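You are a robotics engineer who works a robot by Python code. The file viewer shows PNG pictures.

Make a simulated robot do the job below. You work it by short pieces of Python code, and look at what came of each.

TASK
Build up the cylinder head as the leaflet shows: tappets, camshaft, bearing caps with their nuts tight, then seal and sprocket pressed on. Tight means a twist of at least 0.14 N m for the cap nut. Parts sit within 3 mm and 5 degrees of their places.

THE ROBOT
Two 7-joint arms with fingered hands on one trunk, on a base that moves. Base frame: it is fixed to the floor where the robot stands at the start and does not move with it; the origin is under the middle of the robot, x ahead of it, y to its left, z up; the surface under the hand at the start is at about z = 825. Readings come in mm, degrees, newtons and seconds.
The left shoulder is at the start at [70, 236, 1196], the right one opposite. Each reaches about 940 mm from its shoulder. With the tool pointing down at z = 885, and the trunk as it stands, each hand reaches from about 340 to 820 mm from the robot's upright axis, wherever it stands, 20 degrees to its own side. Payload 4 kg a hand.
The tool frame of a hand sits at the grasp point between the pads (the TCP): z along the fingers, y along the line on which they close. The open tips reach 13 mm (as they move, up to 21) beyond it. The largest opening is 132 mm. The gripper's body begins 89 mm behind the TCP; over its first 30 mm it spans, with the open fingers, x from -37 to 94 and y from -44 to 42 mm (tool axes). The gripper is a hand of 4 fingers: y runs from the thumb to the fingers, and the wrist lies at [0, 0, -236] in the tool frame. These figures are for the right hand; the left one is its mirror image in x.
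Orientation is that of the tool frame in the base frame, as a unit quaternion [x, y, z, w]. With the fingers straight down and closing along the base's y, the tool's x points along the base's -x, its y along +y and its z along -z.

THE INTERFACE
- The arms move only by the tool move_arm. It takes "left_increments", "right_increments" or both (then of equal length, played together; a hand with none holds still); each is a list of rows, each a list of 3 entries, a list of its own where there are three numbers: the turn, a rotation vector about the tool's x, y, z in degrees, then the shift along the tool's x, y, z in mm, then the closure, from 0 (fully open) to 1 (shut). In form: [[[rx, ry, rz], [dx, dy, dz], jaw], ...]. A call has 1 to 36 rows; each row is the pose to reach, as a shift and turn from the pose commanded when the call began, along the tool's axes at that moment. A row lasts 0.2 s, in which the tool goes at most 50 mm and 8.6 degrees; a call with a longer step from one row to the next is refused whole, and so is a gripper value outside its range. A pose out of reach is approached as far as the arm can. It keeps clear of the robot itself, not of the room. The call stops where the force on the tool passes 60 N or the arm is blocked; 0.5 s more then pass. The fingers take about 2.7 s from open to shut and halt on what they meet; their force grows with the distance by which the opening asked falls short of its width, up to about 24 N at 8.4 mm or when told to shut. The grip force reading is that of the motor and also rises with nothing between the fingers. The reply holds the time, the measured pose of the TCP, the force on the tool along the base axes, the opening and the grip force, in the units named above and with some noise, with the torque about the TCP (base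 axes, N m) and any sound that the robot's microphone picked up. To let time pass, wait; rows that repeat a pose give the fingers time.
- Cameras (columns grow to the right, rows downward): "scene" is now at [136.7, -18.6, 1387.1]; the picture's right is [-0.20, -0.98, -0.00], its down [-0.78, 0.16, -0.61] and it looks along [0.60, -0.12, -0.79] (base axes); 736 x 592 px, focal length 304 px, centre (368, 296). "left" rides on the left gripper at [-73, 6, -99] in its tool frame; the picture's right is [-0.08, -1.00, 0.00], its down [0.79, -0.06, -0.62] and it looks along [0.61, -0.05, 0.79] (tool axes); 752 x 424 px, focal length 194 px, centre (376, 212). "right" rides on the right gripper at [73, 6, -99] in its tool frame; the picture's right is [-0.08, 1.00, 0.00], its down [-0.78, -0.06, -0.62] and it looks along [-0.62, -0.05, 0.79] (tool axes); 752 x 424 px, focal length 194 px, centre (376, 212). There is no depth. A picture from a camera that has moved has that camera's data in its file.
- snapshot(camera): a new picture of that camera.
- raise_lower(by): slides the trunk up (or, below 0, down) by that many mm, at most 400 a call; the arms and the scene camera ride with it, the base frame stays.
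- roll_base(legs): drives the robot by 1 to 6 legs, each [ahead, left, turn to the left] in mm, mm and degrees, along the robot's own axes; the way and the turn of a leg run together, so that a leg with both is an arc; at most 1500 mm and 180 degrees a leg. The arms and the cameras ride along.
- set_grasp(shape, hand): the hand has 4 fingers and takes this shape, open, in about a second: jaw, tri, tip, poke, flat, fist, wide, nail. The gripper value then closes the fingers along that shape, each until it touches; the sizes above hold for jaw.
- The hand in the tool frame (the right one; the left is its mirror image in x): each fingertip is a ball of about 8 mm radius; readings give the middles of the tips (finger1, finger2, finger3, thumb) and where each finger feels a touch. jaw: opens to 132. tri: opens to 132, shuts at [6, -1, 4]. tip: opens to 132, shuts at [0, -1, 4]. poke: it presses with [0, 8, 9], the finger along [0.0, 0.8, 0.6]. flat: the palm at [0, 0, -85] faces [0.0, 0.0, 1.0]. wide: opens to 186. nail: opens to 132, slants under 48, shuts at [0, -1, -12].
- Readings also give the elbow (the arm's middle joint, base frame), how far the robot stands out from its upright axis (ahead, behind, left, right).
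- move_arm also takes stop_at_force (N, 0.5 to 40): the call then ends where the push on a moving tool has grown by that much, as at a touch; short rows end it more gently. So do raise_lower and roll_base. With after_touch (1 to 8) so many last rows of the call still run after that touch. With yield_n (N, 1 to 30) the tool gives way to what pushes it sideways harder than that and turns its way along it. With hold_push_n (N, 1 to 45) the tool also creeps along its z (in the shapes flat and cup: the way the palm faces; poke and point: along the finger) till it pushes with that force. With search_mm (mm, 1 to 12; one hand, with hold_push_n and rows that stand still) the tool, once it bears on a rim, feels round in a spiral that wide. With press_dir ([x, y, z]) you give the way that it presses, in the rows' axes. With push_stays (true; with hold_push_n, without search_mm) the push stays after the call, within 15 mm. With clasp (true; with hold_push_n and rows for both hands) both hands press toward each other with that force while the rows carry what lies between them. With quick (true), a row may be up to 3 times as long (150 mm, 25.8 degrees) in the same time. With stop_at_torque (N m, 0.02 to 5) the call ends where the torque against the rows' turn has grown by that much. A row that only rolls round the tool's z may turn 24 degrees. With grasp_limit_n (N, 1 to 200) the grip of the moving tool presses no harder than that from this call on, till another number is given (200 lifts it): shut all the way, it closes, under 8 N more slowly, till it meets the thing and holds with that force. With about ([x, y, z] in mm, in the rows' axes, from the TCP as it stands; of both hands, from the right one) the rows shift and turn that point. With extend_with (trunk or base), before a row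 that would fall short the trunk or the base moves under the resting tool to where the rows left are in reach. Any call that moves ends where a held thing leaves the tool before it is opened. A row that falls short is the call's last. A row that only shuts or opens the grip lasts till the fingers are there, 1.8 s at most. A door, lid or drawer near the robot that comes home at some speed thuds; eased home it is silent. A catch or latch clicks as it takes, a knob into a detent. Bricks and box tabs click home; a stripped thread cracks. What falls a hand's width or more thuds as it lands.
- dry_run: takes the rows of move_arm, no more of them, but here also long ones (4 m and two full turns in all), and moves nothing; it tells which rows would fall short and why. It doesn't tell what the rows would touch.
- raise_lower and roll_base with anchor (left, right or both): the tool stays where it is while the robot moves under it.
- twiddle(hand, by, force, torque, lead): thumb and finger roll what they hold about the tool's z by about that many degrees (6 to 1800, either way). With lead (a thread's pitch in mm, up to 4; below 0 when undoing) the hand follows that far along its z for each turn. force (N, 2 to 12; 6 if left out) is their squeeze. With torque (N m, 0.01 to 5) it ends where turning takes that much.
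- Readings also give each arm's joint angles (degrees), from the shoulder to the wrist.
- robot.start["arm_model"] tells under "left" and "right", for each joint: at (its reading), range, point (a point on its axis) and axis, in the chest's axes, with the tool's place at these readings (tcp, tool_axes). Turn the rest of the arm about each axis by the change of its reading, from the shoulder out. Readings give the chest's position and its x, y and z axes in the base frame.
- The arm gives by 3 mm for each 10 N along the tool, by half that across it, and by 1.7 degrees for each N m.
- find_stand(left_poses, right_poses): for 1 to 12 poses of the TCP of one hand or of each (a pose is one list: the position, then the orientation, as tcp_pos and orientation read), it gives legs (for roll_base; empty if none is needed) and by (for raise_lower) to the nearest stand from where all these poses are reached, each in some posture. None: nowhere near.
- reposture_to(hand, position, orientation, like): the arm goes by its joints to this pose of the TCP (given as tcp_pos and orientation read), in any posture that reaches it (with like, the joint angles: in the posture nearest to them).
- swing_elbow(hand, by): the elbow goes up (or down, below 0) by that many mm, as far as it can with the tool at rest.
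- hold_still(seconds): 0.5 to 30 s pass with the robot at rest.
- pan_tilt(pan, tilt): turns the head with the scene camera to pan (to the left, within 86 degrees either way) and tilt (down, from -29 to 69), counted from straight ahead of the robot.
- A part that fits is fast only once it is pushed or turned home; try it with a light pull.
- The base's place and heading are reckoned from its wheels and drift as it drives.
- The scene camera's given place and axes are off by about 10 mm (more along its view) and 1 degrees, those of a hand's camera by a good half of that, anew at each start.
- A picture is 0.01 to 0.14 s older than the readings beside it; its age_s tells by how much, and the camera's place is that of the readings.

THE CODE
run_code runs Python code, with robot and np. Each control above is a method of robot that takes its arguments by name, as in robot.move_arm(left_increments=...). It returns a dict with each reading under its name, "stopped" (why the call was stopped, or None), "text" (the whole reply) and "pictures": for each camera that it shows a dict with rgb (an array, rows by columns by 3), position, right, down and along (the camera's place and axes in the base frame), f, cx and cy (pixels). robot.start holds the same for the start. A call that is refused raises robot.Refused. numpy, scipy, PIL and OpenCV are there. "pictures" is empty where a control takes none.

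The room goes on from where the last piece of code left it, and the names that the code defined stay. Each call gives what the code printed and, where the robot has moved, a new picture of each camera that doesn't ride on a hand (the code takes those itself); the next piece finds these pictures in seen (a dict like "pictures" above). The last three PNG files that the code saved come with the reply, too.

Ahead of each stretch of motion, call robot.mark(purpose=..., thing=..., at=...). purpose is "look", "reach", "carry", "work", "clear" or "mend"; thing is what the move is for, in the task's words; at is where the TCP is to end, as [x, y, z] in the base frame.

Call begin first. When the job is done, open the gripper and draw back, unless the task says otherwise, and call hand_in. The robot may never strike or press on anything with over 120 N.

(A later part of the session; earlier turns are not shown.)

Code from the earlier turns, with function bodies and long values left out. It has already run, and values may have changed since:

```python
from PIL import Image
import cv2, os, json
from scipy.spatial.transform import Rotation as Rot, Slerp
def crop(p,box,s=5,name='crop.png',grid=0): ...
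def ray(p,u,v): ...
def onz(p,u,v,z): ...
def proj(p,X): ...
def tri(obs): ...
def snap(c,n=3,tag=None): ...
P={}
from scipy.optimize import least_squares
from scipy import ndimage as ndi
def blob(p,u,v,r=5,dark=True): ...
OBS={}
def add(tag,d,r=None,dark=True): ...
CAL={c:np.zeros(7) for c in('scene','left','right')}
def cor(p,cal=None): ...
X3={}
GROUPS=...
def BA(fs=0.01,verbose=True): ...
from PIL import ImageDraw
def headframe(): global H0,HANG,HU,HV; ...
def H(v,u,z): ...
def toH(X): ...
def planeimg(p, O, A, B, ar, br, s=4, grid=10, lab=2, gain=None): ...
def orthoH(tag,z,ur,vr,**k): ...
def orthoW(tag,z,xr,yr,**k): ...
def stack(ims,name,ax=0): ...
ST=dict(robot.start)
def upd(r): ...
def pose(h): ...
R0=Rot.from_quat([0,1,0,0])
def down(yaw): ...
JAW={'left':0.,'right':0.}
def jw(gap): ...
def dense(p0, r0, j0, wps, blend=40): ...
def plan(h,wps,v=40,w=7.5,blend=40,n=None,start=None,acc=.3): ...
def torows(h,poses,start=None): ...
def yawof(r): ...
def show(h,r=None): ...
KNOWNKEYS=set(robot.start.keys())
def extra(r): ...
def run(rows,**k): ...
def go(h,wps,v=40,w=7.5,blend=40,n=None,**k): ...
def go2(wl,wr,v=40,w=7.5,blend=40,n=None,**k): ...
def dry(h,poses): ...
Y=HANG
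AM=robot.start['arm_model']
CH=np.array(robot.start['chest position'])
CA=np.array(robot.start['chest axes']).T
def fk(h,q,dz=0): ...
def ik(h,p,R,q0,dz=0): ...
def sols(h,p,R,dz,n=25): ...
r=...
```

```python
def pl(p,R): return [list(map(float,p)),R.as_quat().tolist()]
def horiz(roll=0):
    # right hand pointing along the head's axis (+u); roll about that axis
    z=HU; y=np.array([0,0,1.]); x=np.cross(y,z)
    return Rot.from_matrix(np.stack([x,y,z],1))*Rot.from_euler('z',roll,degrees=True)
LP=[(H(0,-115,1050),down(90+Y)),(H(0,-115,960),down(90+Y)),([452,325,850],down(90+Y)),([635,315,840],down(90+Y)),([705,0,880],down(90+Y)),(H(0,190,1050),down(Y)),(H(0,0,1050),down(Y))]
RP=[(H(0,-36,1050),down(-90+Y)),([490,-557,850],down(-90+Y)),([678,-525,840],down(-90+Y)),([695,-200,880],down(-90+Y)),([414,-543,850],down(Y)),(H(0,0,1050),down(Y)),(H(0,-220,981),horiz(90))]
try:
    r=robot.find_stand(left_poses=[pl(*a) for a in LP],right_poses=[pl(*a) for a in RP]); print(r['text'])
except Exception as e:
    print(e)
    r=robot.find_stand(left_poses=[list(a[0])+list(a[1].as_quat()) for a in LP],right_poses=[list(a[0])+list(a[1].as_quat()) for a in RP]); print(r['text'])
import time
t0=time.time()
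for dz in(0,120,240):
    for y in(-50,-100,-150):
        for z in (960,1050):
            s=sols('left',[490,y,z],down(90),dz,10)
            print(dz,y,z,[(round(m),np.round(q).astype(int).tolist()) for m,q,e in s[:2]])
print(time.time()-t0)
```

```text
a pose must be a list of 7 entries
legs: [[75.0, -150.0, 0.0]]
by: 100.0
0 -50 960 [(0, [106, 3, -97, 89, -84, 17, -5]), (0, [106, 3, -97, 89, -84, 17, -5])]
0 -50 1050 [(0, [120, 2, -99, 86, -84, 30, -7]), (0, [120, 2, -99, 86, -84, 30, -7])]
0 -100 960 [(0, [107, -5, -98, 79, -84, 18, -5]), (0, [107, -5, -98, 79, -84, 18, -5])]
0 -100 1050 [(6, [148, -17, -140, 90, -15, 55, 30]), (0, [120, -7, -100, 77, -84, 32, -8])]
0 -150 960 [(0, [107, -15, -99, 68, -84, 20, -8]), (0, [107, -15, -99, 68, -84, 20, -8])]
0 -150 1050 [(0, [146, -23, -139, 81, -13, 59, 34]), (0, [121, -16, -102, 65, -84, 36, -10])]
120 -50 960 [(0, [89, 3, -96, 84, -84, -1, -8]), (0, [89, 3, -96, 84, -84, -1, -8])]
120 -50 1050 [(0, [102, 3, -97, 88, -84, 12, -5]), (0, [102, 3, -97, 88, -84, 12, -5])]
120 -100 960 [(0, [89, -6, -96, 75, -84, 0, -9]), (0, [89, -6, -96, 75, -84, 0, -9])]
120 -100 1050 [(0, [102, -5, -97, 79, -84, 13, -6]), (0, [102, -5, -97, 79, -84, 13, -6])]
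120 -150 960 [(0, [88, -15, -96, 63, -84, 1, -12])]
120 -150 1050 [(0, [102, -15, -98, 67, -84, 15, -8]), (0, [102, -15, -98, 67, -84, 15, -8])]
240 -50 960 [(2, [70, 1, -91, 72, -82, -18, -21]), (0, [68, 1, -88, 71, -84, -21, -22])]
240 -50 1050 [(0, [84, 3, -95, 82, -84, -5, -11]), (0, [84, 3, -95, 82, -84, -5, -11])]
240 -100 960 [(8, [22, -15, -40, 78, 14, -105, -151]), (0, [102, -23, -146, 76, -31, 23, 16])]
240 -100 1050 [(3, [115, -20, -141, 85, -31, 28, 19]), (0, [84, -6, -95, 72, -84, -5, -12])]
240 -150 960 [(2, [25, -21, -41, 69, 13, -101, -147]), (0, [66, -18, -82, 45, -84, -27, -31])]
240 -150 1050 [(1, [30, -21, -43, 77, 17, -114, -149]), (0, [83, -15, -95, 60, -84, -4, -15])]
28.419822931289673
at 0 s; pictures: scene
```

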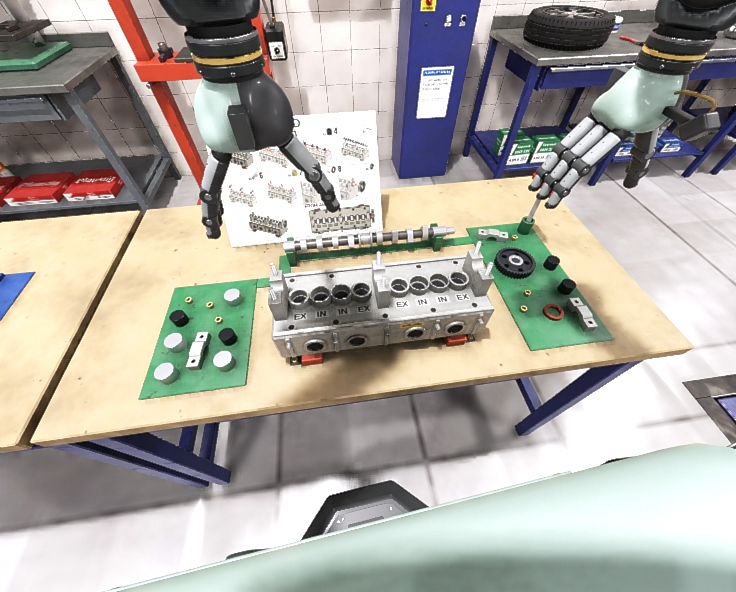

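```python
def rodr(a,t):
    K=np.array([[0,-a[2],a[1]],[a[2],0,-a[0]],[-a[1],a[0],0]]);return np.eye(3)+np.sin(t)*K+(1-np.cos(t))*K@K
AX={h:[np.array(a)/np.linalg.norm(a) for a in AM[h]['axis']] for h in AM}
def fkj(h,q,off):
    m=AM[h];R=np.eye(3);t=np.zeros(3);pts=[];ax=[]
    for i in range(7):
        c=np.array(m['point'][i]);pts.append(R@c+t);ax.append(R@AX[h][i])
        Ri=rodr(AX[h][i],np.radians(q[i]-m['at'][i]));t=t+R@(c-Ri@c);R=R@Ri
    p=R@np.array(m['tcp'])+t;Rt=R@np.array(m['tool_axes']).T
    pts=np.array(pts)@CA.T+CH+off;ax=np.array(ax)@CA.T;p=CA@p+CH+off
    J=np.concatenate([np.cross(ax,p-pts).T,ax.T*300])*np.pi/180
    return p,CA@Rt,J,pts
def ik2(h,p,R,q,off,it=150):
    rg=np.array(AM[h]['range']);q=np.array(q,float);Rm=R.as_matrix()
    for k in range(it):
        pp,RR,J,pts=fkj(h,q,off)
        e=np.concatenate([p-pp,Rot.from_matrix(Rm@RR.T).as_rotvec()*300]); en=np.linalg.norm(e)
        e=e*min(1,25/max(en,1e-9))
        g=(np.exp(-(q-rg[:,0])/8)-np.exp(-(rg[:,1]-q)/8))*2*(k<it-25)
        free=np.ones(7)
        for _ in range(3):
            Jf=J*free;Ji=Jf.T@np.linalg.inv(Jf@Jf.T+.02*np.eye(6))
            dq=Ji@e+free*(g-Ji@(Jf@g))
            bad=((q+dq<rg[:,0])|(q+dq>rg[:,1]))&(free>0)
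            if not bad.any():break
            free[bad]=0
        q=np.clip(q+dq,rg[:,0],rg[:,1])
    return q,en,pts[3]
def test(h,q0,poses,off):
    q=q0;rg=np.array(AM[h]['range'])
    for p,R in poses:
        q,e,el=ik2(h,np.array(p,float),R,q,np.array(off,float),100)
        print('  ',h,np.round(p).astype(int),'err',round(e,1),'marg',round(np.min(np.minimum(q-rg[:,0],rg[:,1]-q))),np.round(q).astype(int),np.round(el).astype(int))
LP=[([452,325,850],down(90+Y)),([452,325,1040],down(90+Y)),(H(0,-115,1050),down(90+Y)),(H(0,-115,960),down(90+Y)),([635,315,840],down(90+Y)),([705,0,880],down(90+Y)),(H(0,190,1050),down(Y)),(H(0,0,1050),down(Y))]
RP=[([490,-557,850],down(-90+Y)),([490,-557,1040],down(-90+Y)),(H(0,-36,1050),down(-90+Y)),(H(0,-36,960),down(-90+Y)),([678,-525,840],down(-90+Y)),([695,-200,880],down(-90+Y)),([414,-543,850],down(Y)),(H(0,0,1050),down(Y)),([410,-495,835],down(Y)),(H(0,-300,981),horiz(90)),(H(0,-220,981),horiz(90))]
for off in([0,-100,0],[0,-100,100],[50,-110,100]):
    print(off)
    test('left',ST['left_joint angles'],LP,off)
    test('right',ST['right_joint angles'],RP,off)
    print()
    test('right',[110,40,-100,95,-80,20,-75],RP,off)
```

```text
marg 14 [ 104   37 -133   62  -63   26  -66] [ 359  325 1246]
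   left [705   0 880] err 0.0 marg 10 [  99   -7 -137   32  -68   45  -49] [ 413   72 1224]
   left [ 507   86 1050] err 0.0 marg 17 [ 139   30 -129  107  -67   36 -113] [ 293  285 1419]
   left [ 495 -104 1050] err 0.0 marg 22 [ 134    6 -118   96  -62   41  -94] [ 333  143 1425]
   right [ 490 -557  850] err 0.0 marg 16 [-50 125  23 100 -55  16 130] [ 248 -614 1308]
   right [ 490 -557 1040] err 0.0 marg 14 [-25 133  17  99 -69  35 125] [ 199 -584 1404]
   right [ 493 -140 1050] err 94.2 marg 1 [-53 146  79 112 -81  31 171] [ 318 -503 1376]
   right [ 493 -140  960] err 142.8 marg 1 [-53 146  75 115 -81  28 171] [ 319 -504 1374]
   right [ 678 -525  840] err 42.8 marg 1 [-65 146  24  71 -40  33 135] [ 350 -520 1295]
   right [ 695 -200  880] err 137.3 marg 1 [-65 146  54  95 -50  15 157] [ 352 -509 1307]
   right [ 414 -543  850] err 0.0 marg 28 [-35 119  10 116 -55   9  44] [ 195 -638 1318]
   right [ 495 -104 1050] err 104.2 marg 2 [-57 145  81 117 -74  25  90] [ 329 -508 1355]
   right [ 410 -495  835] err 0.0 marg 15 [-51 113  31 120 -64   2  49] [ 206 -648 1271]
   right [ 478 -403  981] err 32.2 marg 0 [-66  97  30  98  18  71 162] [ 138 -678 1196]
   right [ 482 -323  981] err 34.0 marg 0 [-66 104  27 106  24  58 162] [ 171 -670 1210]

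   right [ 490 -557  850] err 204.9 marg 0 [ 108   51 -123  133  -84  -19 -168] [ 302 -591 1253]
   right [ 490 -557 1040] err 215.6 marg 0 [ 143   50 -132  140  -84    5 -168] [ 232 -586 1378]
   right [ 493 -140 1050] err 0.0 marg 4 [ 147    4 -138  105  -36   46 -168] [ 279 -338 1476]
   right [ 493 -140  960] err 0.0 marg 5 [ 137    3 -138  107  -36   34 -167] [ 327 -334 1432]
   right [ 678 -525  840] err 244.0 marg 2 [ 115   28 -141  101  -60   -6 -170] [ 368 -481 1306]
   right [ 695 -200  880] err 96.2 marg 0 [ 119    0 -147   79  -35   31 -170] [ 388 -316 1339]
   right [ 414 -543  850] err 332.3 marg 0 [ 100  -16 -147  143  -81  -27 -170] [ 399 -223 1229]
   right [ 495 -104 1050] err 300.9 marg 1 [ 134  -20 -105  143  -76  -13 -170] [ 304 -189 1410]
   right [ 410 -495  835] err 298.5 marg 0 [  98  -17 -147  143  -82  -31 -170] [ 399 -218 1216]
   right [ 478 -403  981] err 0.0 marg 1 [  88   74 -134   86   55   73 -171] [ 190 -663 1170]
   right [ 482 -323  981] err 16.3 marg 0 [  94   63 -147   90   61   61 -171] [ 244 -638 1183]
[0, -100, 100]
   left [452 325 850] err 0.0 marg 18 [ 100   66 -129  102  -60   -2  -59] [ 237  441 1305]
   left [ 452  325 1040] err 0.0 marg 4 [ 135   67 -137  110  -80   14  -56] [ 197  446 1391]
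   left [ 489 -218 1050] err 0.0 marg 12 [ 118  -11 -114   81  -64   31    0] [ 374   42 1441]
   left [ 489 -218  960] err 0.0 marg 11 [ 107  -12 -118   80  -61   22    0] [ 393   33 1382]
   left [635 315 840] err 0.0 marg 15 [  91   34 -132   54  -55   24  -66] [ 373  309 1282]
   left [705   0 880] err 0.0 marg 1 [  87  -10 -146   24  -56   47  -43] [ 409   58 1254]
   left [ 507   86 1050] err 0.0 marg 18 [ 126   31 -129  110  -63   23 -110] [ 332  294 1464]
   left [ 495 -104 1050] err 0.0 marg 23 [ 121    6 -119   99  -61   27  -92] [ 376  144 1464]
   right [ 490 -557  850] err 0.0 marg 3 [-63 133  15  94 -35  14 136] [ 300 -585 1378]
   right [ 490 -557 1040] err 0.0 marg 16 [-34 131  13 102 -56  27 131] [ 225 -594 1473]
   right [ 493 -140 1050] err 86.2 marg 0 [-61 147  67 113 -64  20 170] [ 345 -502 1432]
   right [ 493 -140  960] err 107.9 marg 0 [-61 147  52 117 -48  12 170] [ 347 -506 1425]
   right [ 678 -525  840] err 87.0 marg 0 [-66 146  14  79 -23  24 145] [ 351 -522 1388]
   right [ 695 -200  880] err 168.4 marg 0 [-66 146  43  98 -37  11 158] [ 355 -510 1398]
   right [ 414 -543  850] err 0.0 marg 12 [-54 130   4 110 -30   5  48] [ 271 -601 1402]
   right [ 495 -104 1050] err 102.8 marg 1 [-62 146  71 119 -63  16  91] [ 347 -503 1428]
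   right [ 410 -495  835] err 0.0 marg 5 [-61 129  15 113 -36  -1  52] [ 282 -602 1377]
   right [ 478 -403  981] err 81.0 marg 1 [-65  98  21  99  12  66 147] [ 139 -678 1295]
   right [ 482 -323  981] err 83.6 marg 1 [-65 107  15 107  25  53 153] [ 184 -666 1315]

   right [ 490 -557  850] err 196.3 marg 1 [ 107   36 -146  120  -64  -23 -170] [ 356 -527 1357]
   right [ 490 -557 1040] err 195.9 marg 1 [ 137   42 -146  135  -71   -4 -170] [ 274 -556 1474]
   right [ 493 -140 1050] err 0.0 marg 4 [ 134    4 -137  106  -39   32 -168] [ 336 -339 1522]
   right [ 493 -140  960] err 0.0 marg 3 [ 123    2 -139  104  -37   22 -169] [ 376 -326 1465]
   right [ 678 -525  840] err 241.9 marg 1 [ 103   25 -142   92  -55   -9 -171] [ 391 -465 1345]
   right [ 695 -200  880] err 101.3 marg 1 [ 107   -1 -146   74  -36   23 -171] [ 410 -312 1372]
   right [ 414 -543  850] err 387.3 marg 0 [  76   23 -146  144  -84  -68 -171] [ 381 -455 1190]
   right [ 495 -104 1050] err 288.3 marg 0 [ 107  -19 -141  144  -84  -59 -171] [ 385 -203 1369]
   right [ 410 -495  835] err 365.0 marg 0 [  74   17 -144  144  -84  -64 -171] [ 389 -422 1181]
   right [ 478 -403  981] err 0.0 marg 6 [  55   63 -109   67   67   78 -166] [ 214 -633 1183]
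   right [ 482 -323  981] err 0.0 marg 0 [  77   55 -145   77   72   57 -172] [ 274 -610 1223]
[50, -110, 100]
   left [452 325 850] err 0.0 marg 18 [ 101   74 -129  110  -62   -6  -61] [ 240  453 1299]
   left [ 452  325 1040] err 2.2 marg 0 [ 148   74 -147  119  -84   12  -55] [ 202  454 1377]
   left [ 489 -218 1050] err 0.0 marg 15 [ 121   -8 -112   95  -61   29   10] [ 419   50 1461]
   left [ 489 -218  960] err 0.0 marg 13 [ 110  -10 -117   92  -58   19    9] [ 442   37 1399]
   left [635 315 840] err 0.0 marg 15 [  95   44 -132   70  -55   16  -63] [ 390  348 1299]
   left [705   0 880] err 0.0 marg 20 [  92    6 -123   53  -64   21  -42] [ 470  135 1293]
   left [ 507   86 1050] err 0.0 marg 19 [ 128   37 -126  121  -65   19 -105] [ 362  316 1460]
   left [ 495 -104 1050] err 0.0 marg 24 [ 123   10 -116  110  -60   24  -84] [ 420  156 1472]
   right [ 490 -557  850] err 0.0 marg 7 [-59 125  16 104 -40   6 134] [ 313 -626 1375]
   right [ 490 -557 1040] err 0.0 marg 22 [-25 125  10 113 -61  21 133] [ 233 -629 1466]
   right [ 493 -140 1050] err 115.2 marg 1 [-62 146  78 116 -80  25 169] [ 394 -513 1434]
   right [ 493 -140  960] err 171.6 marg 1 [-62 146  74 118 -80  22 169] [ 395 -513 1431]
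   right [ 678 -525  840] err 62.4 marg 1 [-65 144  15  84 -26  22 144] [ 394 -542 1389]
   right [ 695 -200  880] err 149.4 marg 0 [-66 146  44 103 -39   9 161] [ 405 -521 1399]
   right [ 414 -543  850] err 0.0 marg 17 [-49 124   0 119 -33  -2  47] [ 290 -632 1401]
   right [ 495 -104 1050] err 106.1 marg 2 [-63 145  75 126 -65  15  97] [ 393 -523 1422]
   right [ 410 -495  835] err 0.0 marg 7 [-59 122  14 121 -40  -8  52] [ 300 -636 1367]
   right [ 478 -403  981] err 56.5 marg 4 [-62  96  14 102  15  67 146] [ 173 -691 1289]
   right [ 482 -323  981] err 64.7 marg 3 [-63 104  10 110  25  54 151] [ 217 -681 1311]

   right [ 490 -557  850] err 179.6 marg 0 [  93   51 -124  129  -84  -31 -171] [ 360 -600 1291]
   right [ 490 -557 1040] err 173.6 marg 0 [ 129   56 -129  143  -84   -4 -171] [ 301 -619 1416]
   right [ 493 -140 1050] err 0.0 marg 5 [ 127   11 -121  114  -55   25 -167] [ 407 -388 1490]
   right [ 493 -140  960] err 0.0 marg 7 [ 120    6 -131  112  -46   15 -165] [ 432 -356 1453]
   right [ 678 -525  840] err 216.4 marg 1 [ 105   25 -145   98  -54  -10 -171] [ 438 -477 1356]
   right [ 695 -200  880] err 79.9 marg 1 [ 109   -1 -145   81  -38   20 -171] [ 458 -325 1383]
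   right [ 414 -543  850] err 381.5 marg 0 [  71   24 -145  144  -84  -68 -171] [ 420 -468 1164]
   right [ 495 -104 1050] err 248.3 marg 0 [ 116  -19 -104  144  -84  -15 -171] [ 412 -206 1427]
   right [ 410 -495  835] err 355.1 marg 0 [  70   17 -144  144  -84  -64 -171] [ 429 -431 1155]
   right [ 478 -403  981] err 351.4 marg 0 [  94   13 -147  144  -84 -113  -70] [ 464 -407 1294]
   right [ 482 -323  981] err 302.0 marg 0 [  98    4 -147  144  -84 -113  -62] [ 469 -355 1320]
at 0 s; pictures: none, as the robot has not moved
```

```python
LP=[([452,325,850],down(90+Y)),([452,325,1000],down(90+Y)),(H(0,-115,1050),down(90+Y)),(H(0,-115,960),down(90+Y)),([635,315,840],down(90+Y)),([705,0,880],down(90+Y)),([705,0,1060],down(90+Y)),(H(0,190,1050),down(180+Y))]
RP=[([490,-557,850],down(90+Y)),([490,-557,1000],down(90+Y)),(H(0,-36,1050),down(90+Y)),([678,-525,840],down(90+Y)),([695,-200,880],down(90+Y)),([414,-543,850],down(Y)),(H(0,0,1050),down(Y)),([410,-495,835],down(90+Y)),(H(0,-300,981),horiz(-90)),(H(0,-220,981),horiz(-90))]
for off in([0,-105,0],[20,-105,60]):
    print(off)
    test('left',ST['left_joint angles'],LP,off)
    test('right',[110,60,-130,95,-60,10,-60],RP,off)
```

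```text
[0, -105, 0]
   left [452 325 850] err 0.0 marg 11 [ 118   69 -131  108  -73    5  -57] [ 210  446 1245]
   left [ 452  325 1000] err 0.0 marg 0 [ 147   64 -142  109  -84   21  -58] [ 186  433 1326]
   left [ 489 -218 1050] err 0.0 marg 13 [ 131  -10 -115   80  -64   45   -1] [ 334   39 1406]
   left [ 489 -218  960] err 0.0 marg 12 [ 122  -11 -117   83  -60   34    3] [ 365   38 1359]
   left [635 315 840] err 0.0 marg 14 [ 104   37 -133   62  -64   26  -67] [ 358  321 1245]
   left [705   0 880] err 0.0 marg 10 [  99   -6 -137   32  -68   44  -50] [ 414   72 1225]
   left [ 705    0 1060] err 11.8 marg 0 [ 119   -7 -147   40  -70   63  -49] [ 384   69 1337]
   left [ 507   86 1050] err 0.0 marg 13 [ 136   32 -125  107  -71   34   65] [ 298  290 1407]
   right [ 490 -557  850] err 0.0 marg 12 [ 114   65 -129   98  -72    8  -56] [ 233 -645 1247]
   right [ 490 -557 1000] err 0.0 marg 2 [ 141   59 -141   98  -82   23  -57] [ 212 -629 1332]
   right [ 493 -140 1050] err 0.0 marg 19 [ 133   12 -117  101  -65   38    0] [ 333 -385 1421]
   right [ 678 -525  840] err 0.0 marg 12 [  98   27 -135   40  -66   36  -68] [ 392 -476 1216]
   right [ 695 -200  880] err 0.0 marg 14 [ 100   -4 -131   37  -70   39  -42] [ 414 -291 1233]
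   right [ 414 -543  850] err 0.0 marg 5 [ 113   77 -123  114  -79    0   38] [ 171 -674 1220]
   right [ 495 -104 1050] err 0.0 marg 16 [ 130    7 -114   95  -68   38   90] [ 345 -356 1411]
   right [ 410 -495  835] err 0.0 marg 13 [ 118   71 -133  119  -71    0  -41] [ 201 -662 1240]
   right [ 478 -403  981] err 0.0 marg 38 [  74   79 -109   91   22   75  -14] [ 158 -677 1160]
   right [ 482 -323  981] err 0.0 marg 36 [  77   76 -111  100   16   63  -19] [ 179 -671 1159]
[20, -105, 60]
   left [452 325 850] err 0.0 marg 17 [ 108   71 -130  108  -66   -2  -58] [ 227  451 1278]
   left [ 452  325 1000] err 0.0 marg 2 [ 139   70 -139  114  -82   13  -56] [ 198  451 1342]
   left [ 489 -218 1050] err 0.0 marg 14 [ 124   -9 -112   87  -64   35    4] [ 379   48 1435]
   left [ 489 -218  960] err 0.0 marg 13 [ 114  -10 -117   87  -60   25    5] [ 404   39 1381]
   left [635 315 840] err 0.0 marg 15 [  99   40 -132   65  -58   21  -65] [ 374  334 1277]
   left [705   0 880] err 0.0 marg 17 [  94   -1 -128   41  -67   31  -47] [ 439  102 1264]
   left [ 705    0 1060] err 0.0 marg 11 [ 114   -3 -136   46  -72   50  -47] [ 415   92 1378]
   left [ 507   86 1050] err 0.0 marg 13 [ 128   36 -122  113  -71   25   70] [ 335  311 1427]
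   right [ 490 -557  850] err 0.0 marg 18 [ 105   67 -127   98  -66    2  -57] [ 249 -651 1278]
   right [ 490 -557 1000] err 0.0 marg 4 [ 134   66 -137  104  -80   14  -55] [ 223 -650 1350]
   right [ 493 -140 1050] err 0.0 marg 20 [ 126   14 -116  107  -64   29    5] [ 378 -396 1446]
   right [ 678 -525  840] err 0.0 marg 14 [  94   30 -133   47  -59   29  -63] [ 403 -497 1254]
   right [ 695 -200  880] err 0.0 marg 17 [  95    1 -125   45  -67   28  -38] [ 439 -319 1268]
   right [ 414 -543  850] err 0.0 marg 12 [  99   79 -118  114  -72   -6   37] [ 184 -677 1255]
   right [ 495 -104 1050] err 0.0 marg 15 [ 122    9 -111  102  -69   28   95] [ 391 -368 1431]
   right [ 410 -495  835] err 0.0 marg 16 [ 106   72 -131  119  -65   -8  -44] [ 221 -664 1272]
   right [ 478 -403  981] err 0.0 marg 39 [  61   77 -103   87   23   76  -20] [ 183 -672 1196]
   right [ 482 -323  981] err 0.0 marg 39 [  66   74 -108   97   17   64  -26] [ 203 -666 1195]
at 0 s; pictures: none, as the robot has not moved
```

```python
robot.mark(purpose='reach',thing='tappets: stand in front of the cylinder head',at=[504,-58,1214])
r=upd(robot.roll_base(legs=[[20,-105,0]])); extra(r)
r=upd(robot.raise_lower(by=60)); extra(r)
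r=upd(robot.set_grasp(shape='tri',hand='left')); extra(r)
print(r['text'])
for c in ['scene','left','right']: snap(c,4,c[0].upper()+'1')
crop(P['S1'],(150,90,400,270),6,'a.png')
crop(P['L1'],(0,0,752,424),2,'b.png')
```

```text
time: 4.0
left_tcp_pos: [502.7, -59.0, 1213.9]
left_orientation: [-0.002, 1.0, 0.0, -0.001]
left_contact_force: [-0.5, 0.3, -0.7]
left_ft_torque: [0.0, 0.0, 0.03]
left_finger_gap: 131.7
left_grip_force: 0.0
left_shape: tri
left_fingertips: [[-22.7, 73.9, 5.0], [0.3, 73.7, 5.3], [21.9, 103.4, -12.2], [-0.1, -75.7, 3.2]]
left_joint angles: [138.1, 13.7, -108.0, 93.1, -83.7, 46.0, -105.6]
left_elbow: [326.5, 181.6, 1504.8]
right_tcp_pos: [495.0, -524.2, 1192.9]
right_orientation: [-0.001, 1.0, 0.001, -0.001]
right_contact_force: [-0.6, -0.3, 0.4]
right_ft_torque: [0.01, 0.0, -0.02]
right_finger_gap: 131.8
right_grip_force: 0.1
right_shape: jaw
right_fingertips: [[23.0, 73.4, 5.5], [0.4, 73.8, 5.1], [-22.9, 73.7, 4.9], [0.7, -74.3, 3.2]]
right_joint angles: [-15.3, 141.1, 17.9, 99.5, -73.9, 46.9, 32.1]
right_elbow: [193.0, -553.0, 1513.3]
trunk travel left (down, up): [-735.0, 205.0]
robot x, y, heading: [20.3, -105.9, 0.1]
stands out: [584.0, 288.0, 357.0, 529.0]
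chest position: [22.3, -108.3, 1255.0]
chest axes: [[1.0, 0.0014, -0.0031], [-0.0014, 1.0, 0.0012], [0.0031, -0.0012, 1.0]]
head pan, tilt: [-11.6, 52.2]
at 4 s; pictures: scene, a.png, b.png
```

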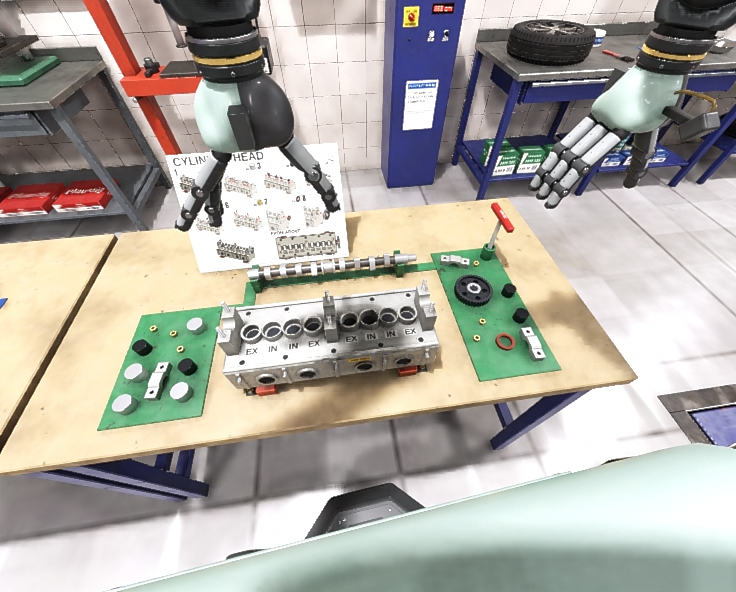

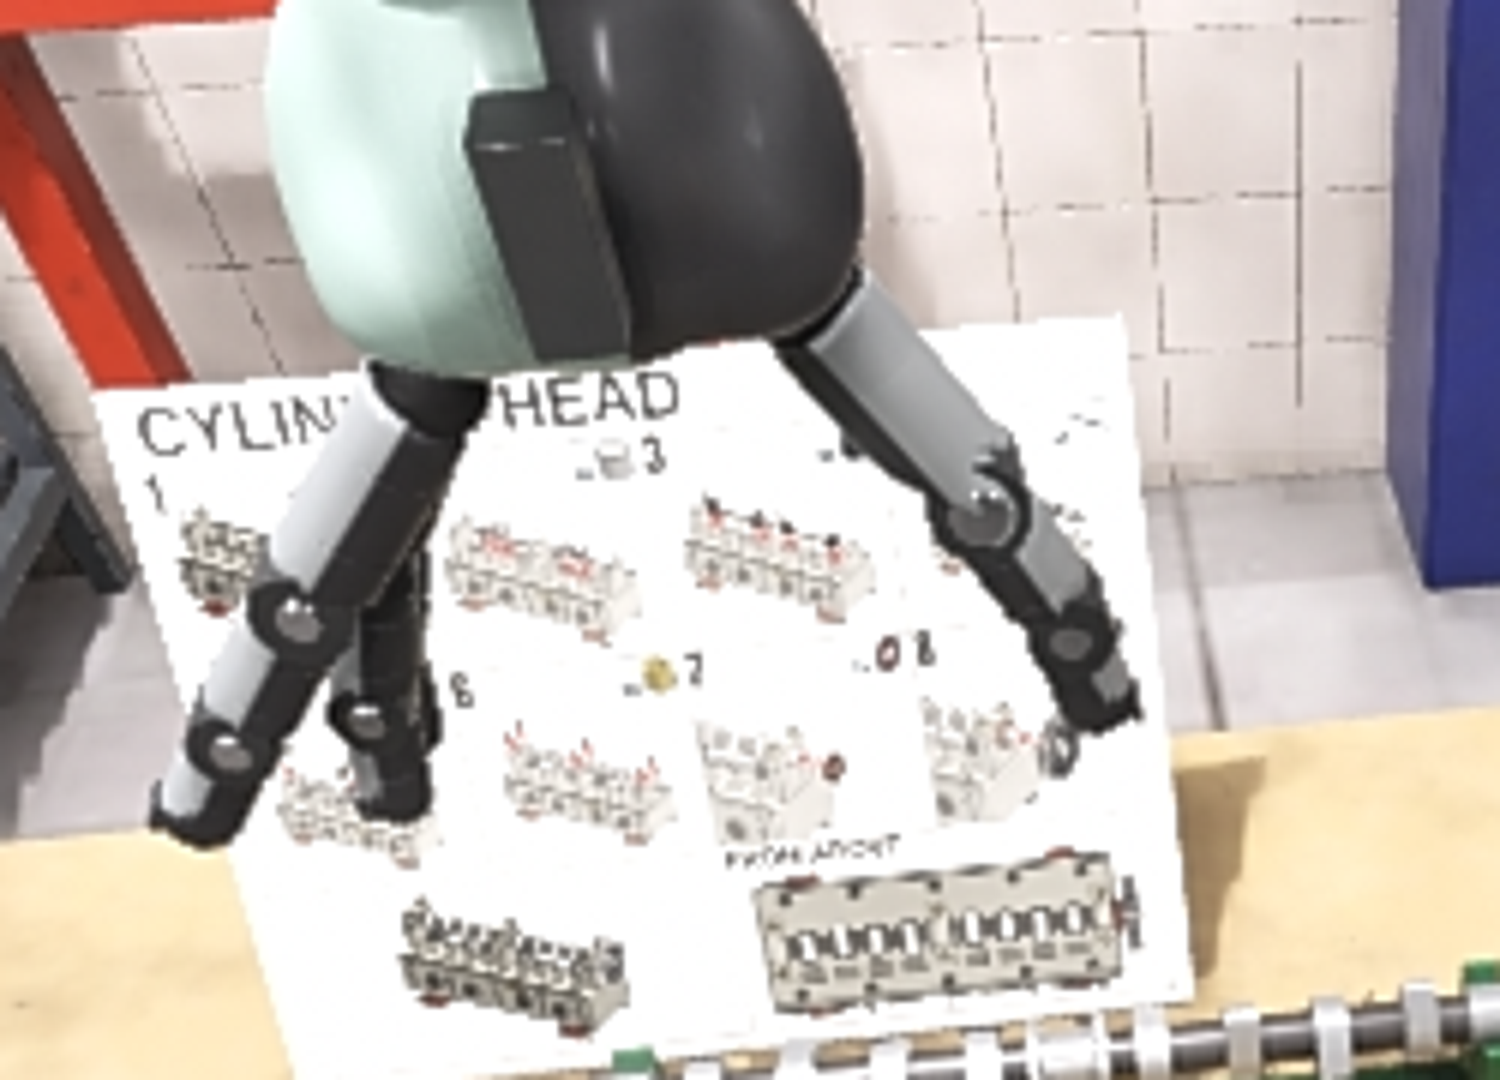

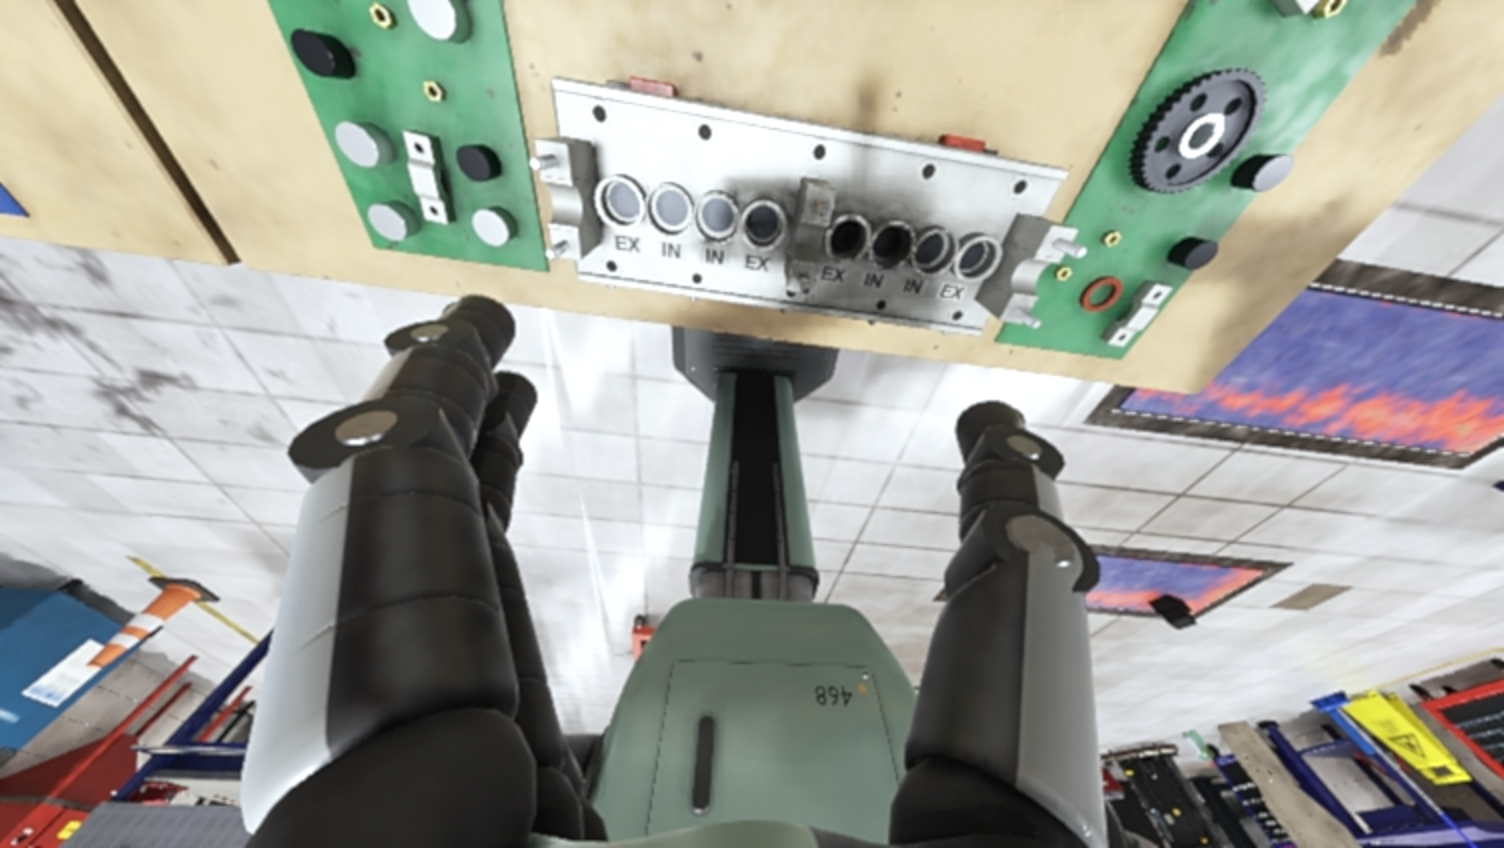

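```python
t=X3['tS4']
robot.mark(purpose='reach',thing='bright (IN) tappet',at=[float(t[0]),float(t[1]),857])
r=go('left',[([t[0]-15,t[1]-10,1085],down(75),jw(70)),([t[0],t[1],925],down(90+Y),jw(52))],blend=110)
print(r['pictures'].keys(), ST['left_fingertips'])
snap('left',3,'L2'); snap('scene',4,'S2')
crop(P['S2'],(155,135,360,280),7,'a.png')
crop(P['L2'],(0,0,752,424),2,'b.png')
```

```text
[left] t=8.5 pos [615.1 210.9 926.7] H [100.8 321.1 926.7] yaw 86.4 z [0.003, 0.006, -1.0] F [0.2, -0.8, 0.5] T [-0.02, 0.0, 0.02] gap 51.8 grip 0.3 q [109.7, 38.9, -126.9, 84.3, -67.1, 17.1, -49.5]
   > left joints allow a turn about the tool's z of: [130.0, -230.0]
dict_keys([]) [[-22.6, 34.3, 5.0], [0.0, 33.6, 5.0], [23.4, 100.9, -11.2], [-0.4, -34.9, 3.1]]
at 9 s; pictures: scene, a.png, b.png
```

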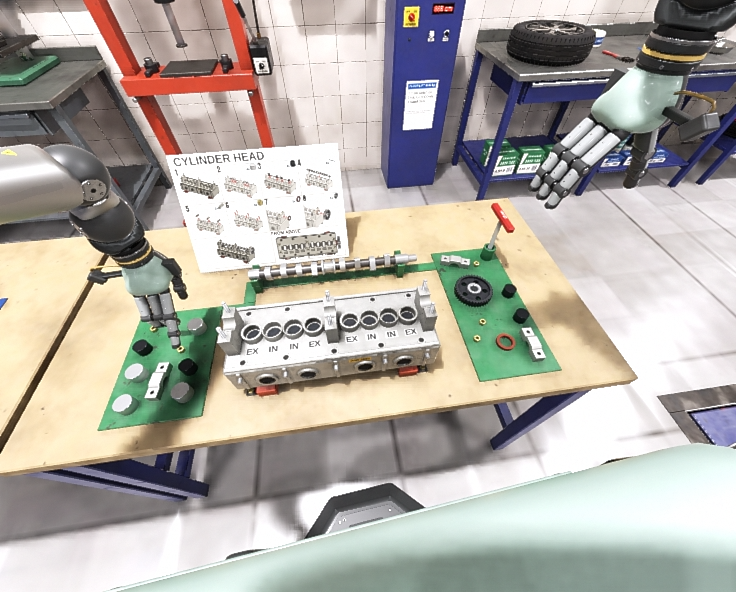

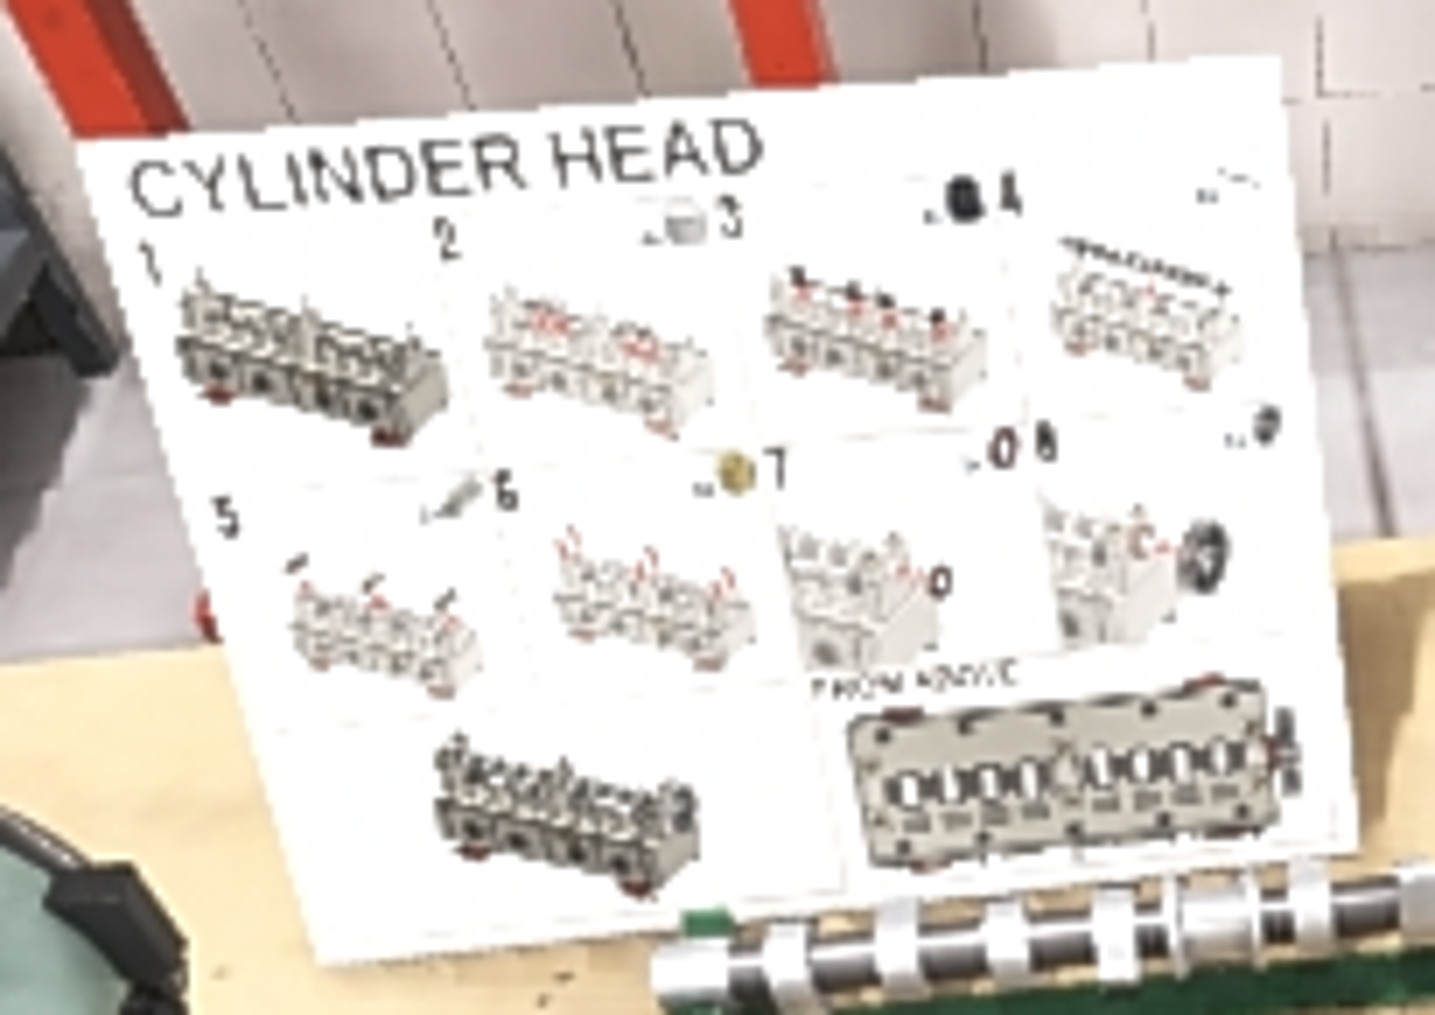

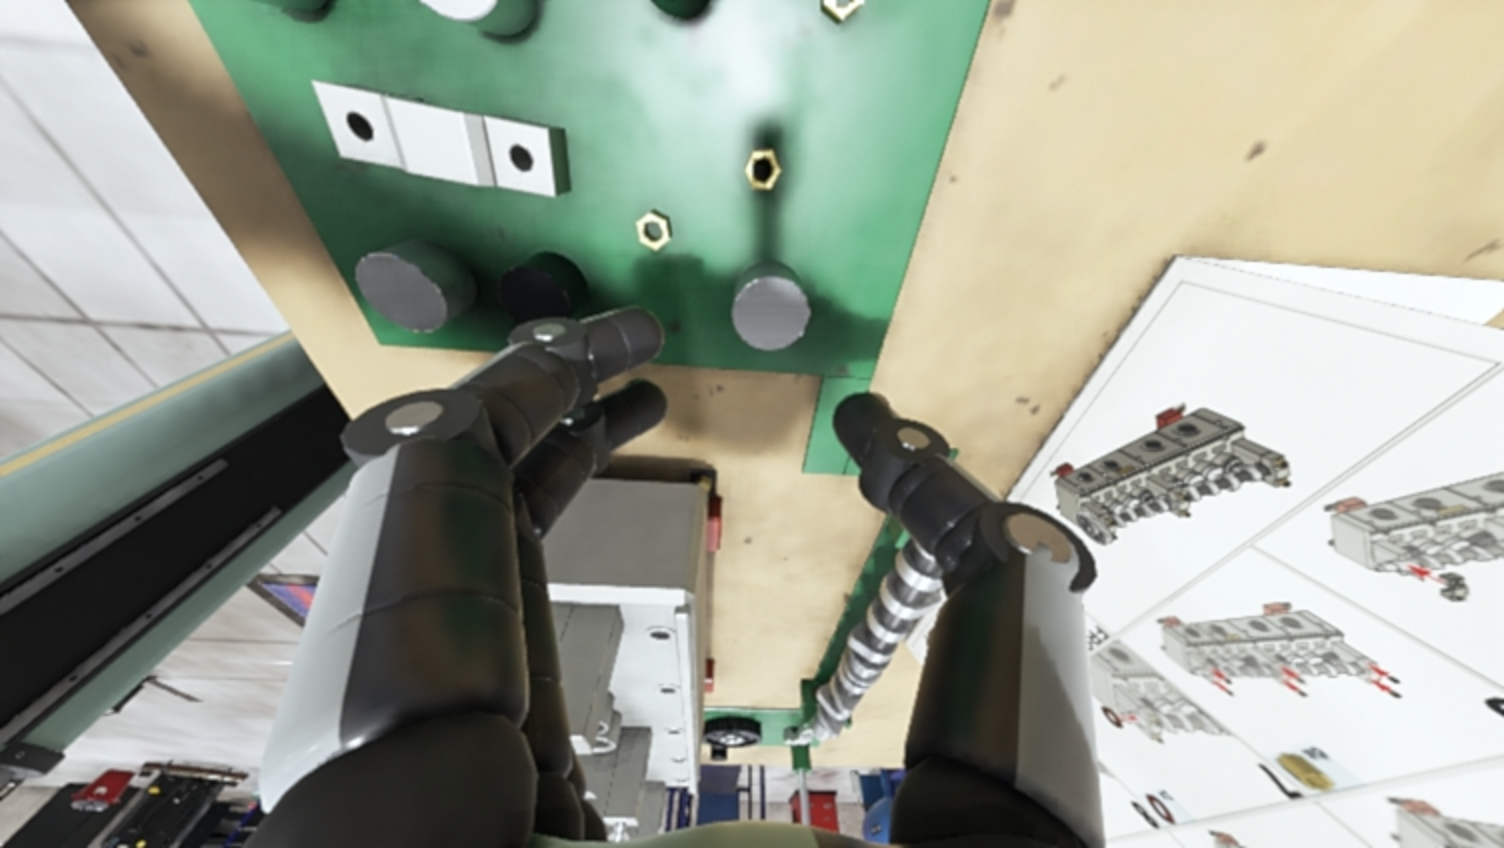

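```python
ODO=np.zeros(3)
_cor0=cor
def cor(p,cal=None,odo=None):
    c=(cal or CAL)[p['cam']]
    if 'Rn' not in p:
        U,_,Vt=np.linalg.svd(np.stack([p['right'],p['down'],p['along']],1));p['Rn']=U@Vt
    R=p['Rn']
    R2=R@Rot.from_rotvec(np.radians(c[:3])).as_matrix(); pos=p['position']+R@c[3:6]
    if p.get('old'):
        o=ODO if odo is None else odo
        Rz=rodr([0,0,1],np.radians(o[2])); pos=Rz@pos+[o[0],o[1],0]; R2=Rz@R2
    return dict(rgb=p['rgb'],cam=p['cam'],position=pos,right=R2[:,0],down=R2[:,1],along=R2[:,2],f=p['f']*(1+c[6]/100),cx=p['cx']-.5,cy=p['cy']-.5)
for t in('S0','L0','R0'):P[t]['old']=True
def sample(p,X):
    uv=proj(p,X); sh=uv.shape[:-1]
    img=p['rgb'].astype(float)
    out=np.stack([ndi.map_coordinates(img[...,c],[uv[...,1].ravel(),uv[...,0].ravel()],order=1,mode='nearest') for c in range(3)],-1)
    return out.reshape(*sh,3)
EX_,EY_=np.array([1.,0,0]),np.array([0,1.,0])
def fitcircle(tag,C,r,srch=4,sign=0,A=EX_,B=EY_,angs=None,freer=True):
    p=cor(P[tag]); C=np.array(C,float)
    th=np.radians(np.arange(0,360,7.5) if angs is None else np.array(angs,float)); dirs=np.cos(th)[:,None]*A+np.sin(th)[:,None]*B
    px=np.linalg.norm(C-p['position'])/p['f']; h=max(.4,px*.6)
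    def edge(Cs,rr):
        a=sample(p,Cs[...,None,:]+dirs*(rr+h)); b=sample(p,Cs[...,None,:]+dirs*(rr-h))
        d=(a-b).mean(-1)*sign if sign else np.linalg.norm(a-b,axis=-1)
        return np.sqrt(np.clip(d,0,None)+1).mean(-1)
    g=np.arange(-srch,srch+.01,.5); Cs=C+g[:,None,None]*A+g[None,:,None]*B
    sc=edge(Cs,r); i,j=np.unravel_index(sc.argmax(),sc.shape); C=Cs[i,j]
    for it in range(2):
        rs=r+np.arange(-1,1.001,.05)*max(1.2,px*1.2)
        X=C+dirs[:,None,:]*rs[None,:,None]
        a=sample(p,X+dirs[:,None,:]*h);b=sample(p,X-dirs[:,None,:]*h)
        d=np.clip((a-b).mean(-1)*sign,0,None) if sign else np.linalg.norm(a-b,axis=-1)
        m=d.max(1); w=np.clip(d-.6*m[:,None],0,None)+1e-9; re=(w*rs).sum(1)/w.sum(1)
        ok=(m>.2*np.median(m))&(d.argmax(1)>0)&(d.argmax(1)<len(rs)-1)
        if ok.sum()<6: return C,r,9,0
        wt=np.sqrt(np.minimum(m,np.median(m))/max(np.median(m),1e-6))[ok]
        s=least_squares(lambda x:np.append(wt*(x[0]*np.cos(th[ok])+x[1]*np.sin(th[ok])+x[2]-re[ok]),(x[2]-r)*(0.01 if freer else 30)),[0,0,r],loss='soft_l1',f_scale=.3)
        C=C+s.x[0]*A+s.x[1]*B; r=s.x[2]
    return C,r,float(np.sqrt(np.mean(s.fun**2))),float(np.median(m))
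def patch(tag,C,r,half=None,A=-EY_,B=EX_,size=130,label=''):
    half=half or r+7
    im=planeimg(P[tag],np.array(C,float),A,B,(-half,half),(-half,half),s=size/2/half,grid=0); d=ImageDraw.Draw(im); k=size/2/half
    for a in range(0,360,15): d.point((size/2+k*r*np.cos(np.radians(a)),size/2+k*r*np.sin(np.radians(a))),fill=(255,0,0)); 
    d.text((1,1),label,fill=(255,0,255)); return im
def sheet(ims,name,n=11):
    s=ims[0].width+2;o=Image.new('RGB',(s*min(n,len(ims)),s*((len(ims)+n-1)//n)))
    for i,im in enumerate(ims):o.paste(im,(s*(i%n),s*(i//n)))
    o.save(name)
def spec(n):
    if n[0] in'FN':return 4.3,1
    if n[0]=='c':return 4.2,1
    if n[:2]=='tS':return 17.3,0
    if n[:2]=='tB':return 15,0
    if n[0]=='n':return 3.8,1
    if n=='spr':return 15,-1
def auto(tag,names,srch=4):
    ims=[]
    for n in names:
        r,sg=spec(n); C,rr,e,m=fitcircle(tag,X3[n],r,srch,sg)
        OBS.setdefault(n,{})[tag]=tuple(proj(cor(P[tag]),C))
        ims.append(patch(tag,C,rr,label=f'{tag} {n} r{rr:.1f} e{e:.2f}\n{np.round(C-X3[n],1)[:2]}'))
    return ims
X3['F3']=H(56.3,0,931.3)
ims=[]
deck=GROUPS['deck']
ims+=auto('S2',['F1','F2','F4','F5','N1','N2','N3','N4','N5','cLf','cLn','c1n','c1f','c2l','c2r','tS1','tS2','tS3','tS4','spr'],6)
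ims+=auto('L1',deck+['cLf','cLn','c1n','c1f','tS1','tS2','tS3','tB1','tB2','nL2','nL3','spr'],5)
ims+=auto('L2',['cLf','cLn','tS1','tS4','nL2','nL3'],5)
ims+=auto('L0',deck+['cLf','cLn','tS1','tS2','tS3','tB1'],2)
ims+=auto('S0',['tS4','tB2','tB3','tB4'],2)
sheet(ims,'a.png')
crop(P['R1'],(0,0,752,424),2,'b.png')
```

```text
at 9 s; pictures: a.png, b.png
```

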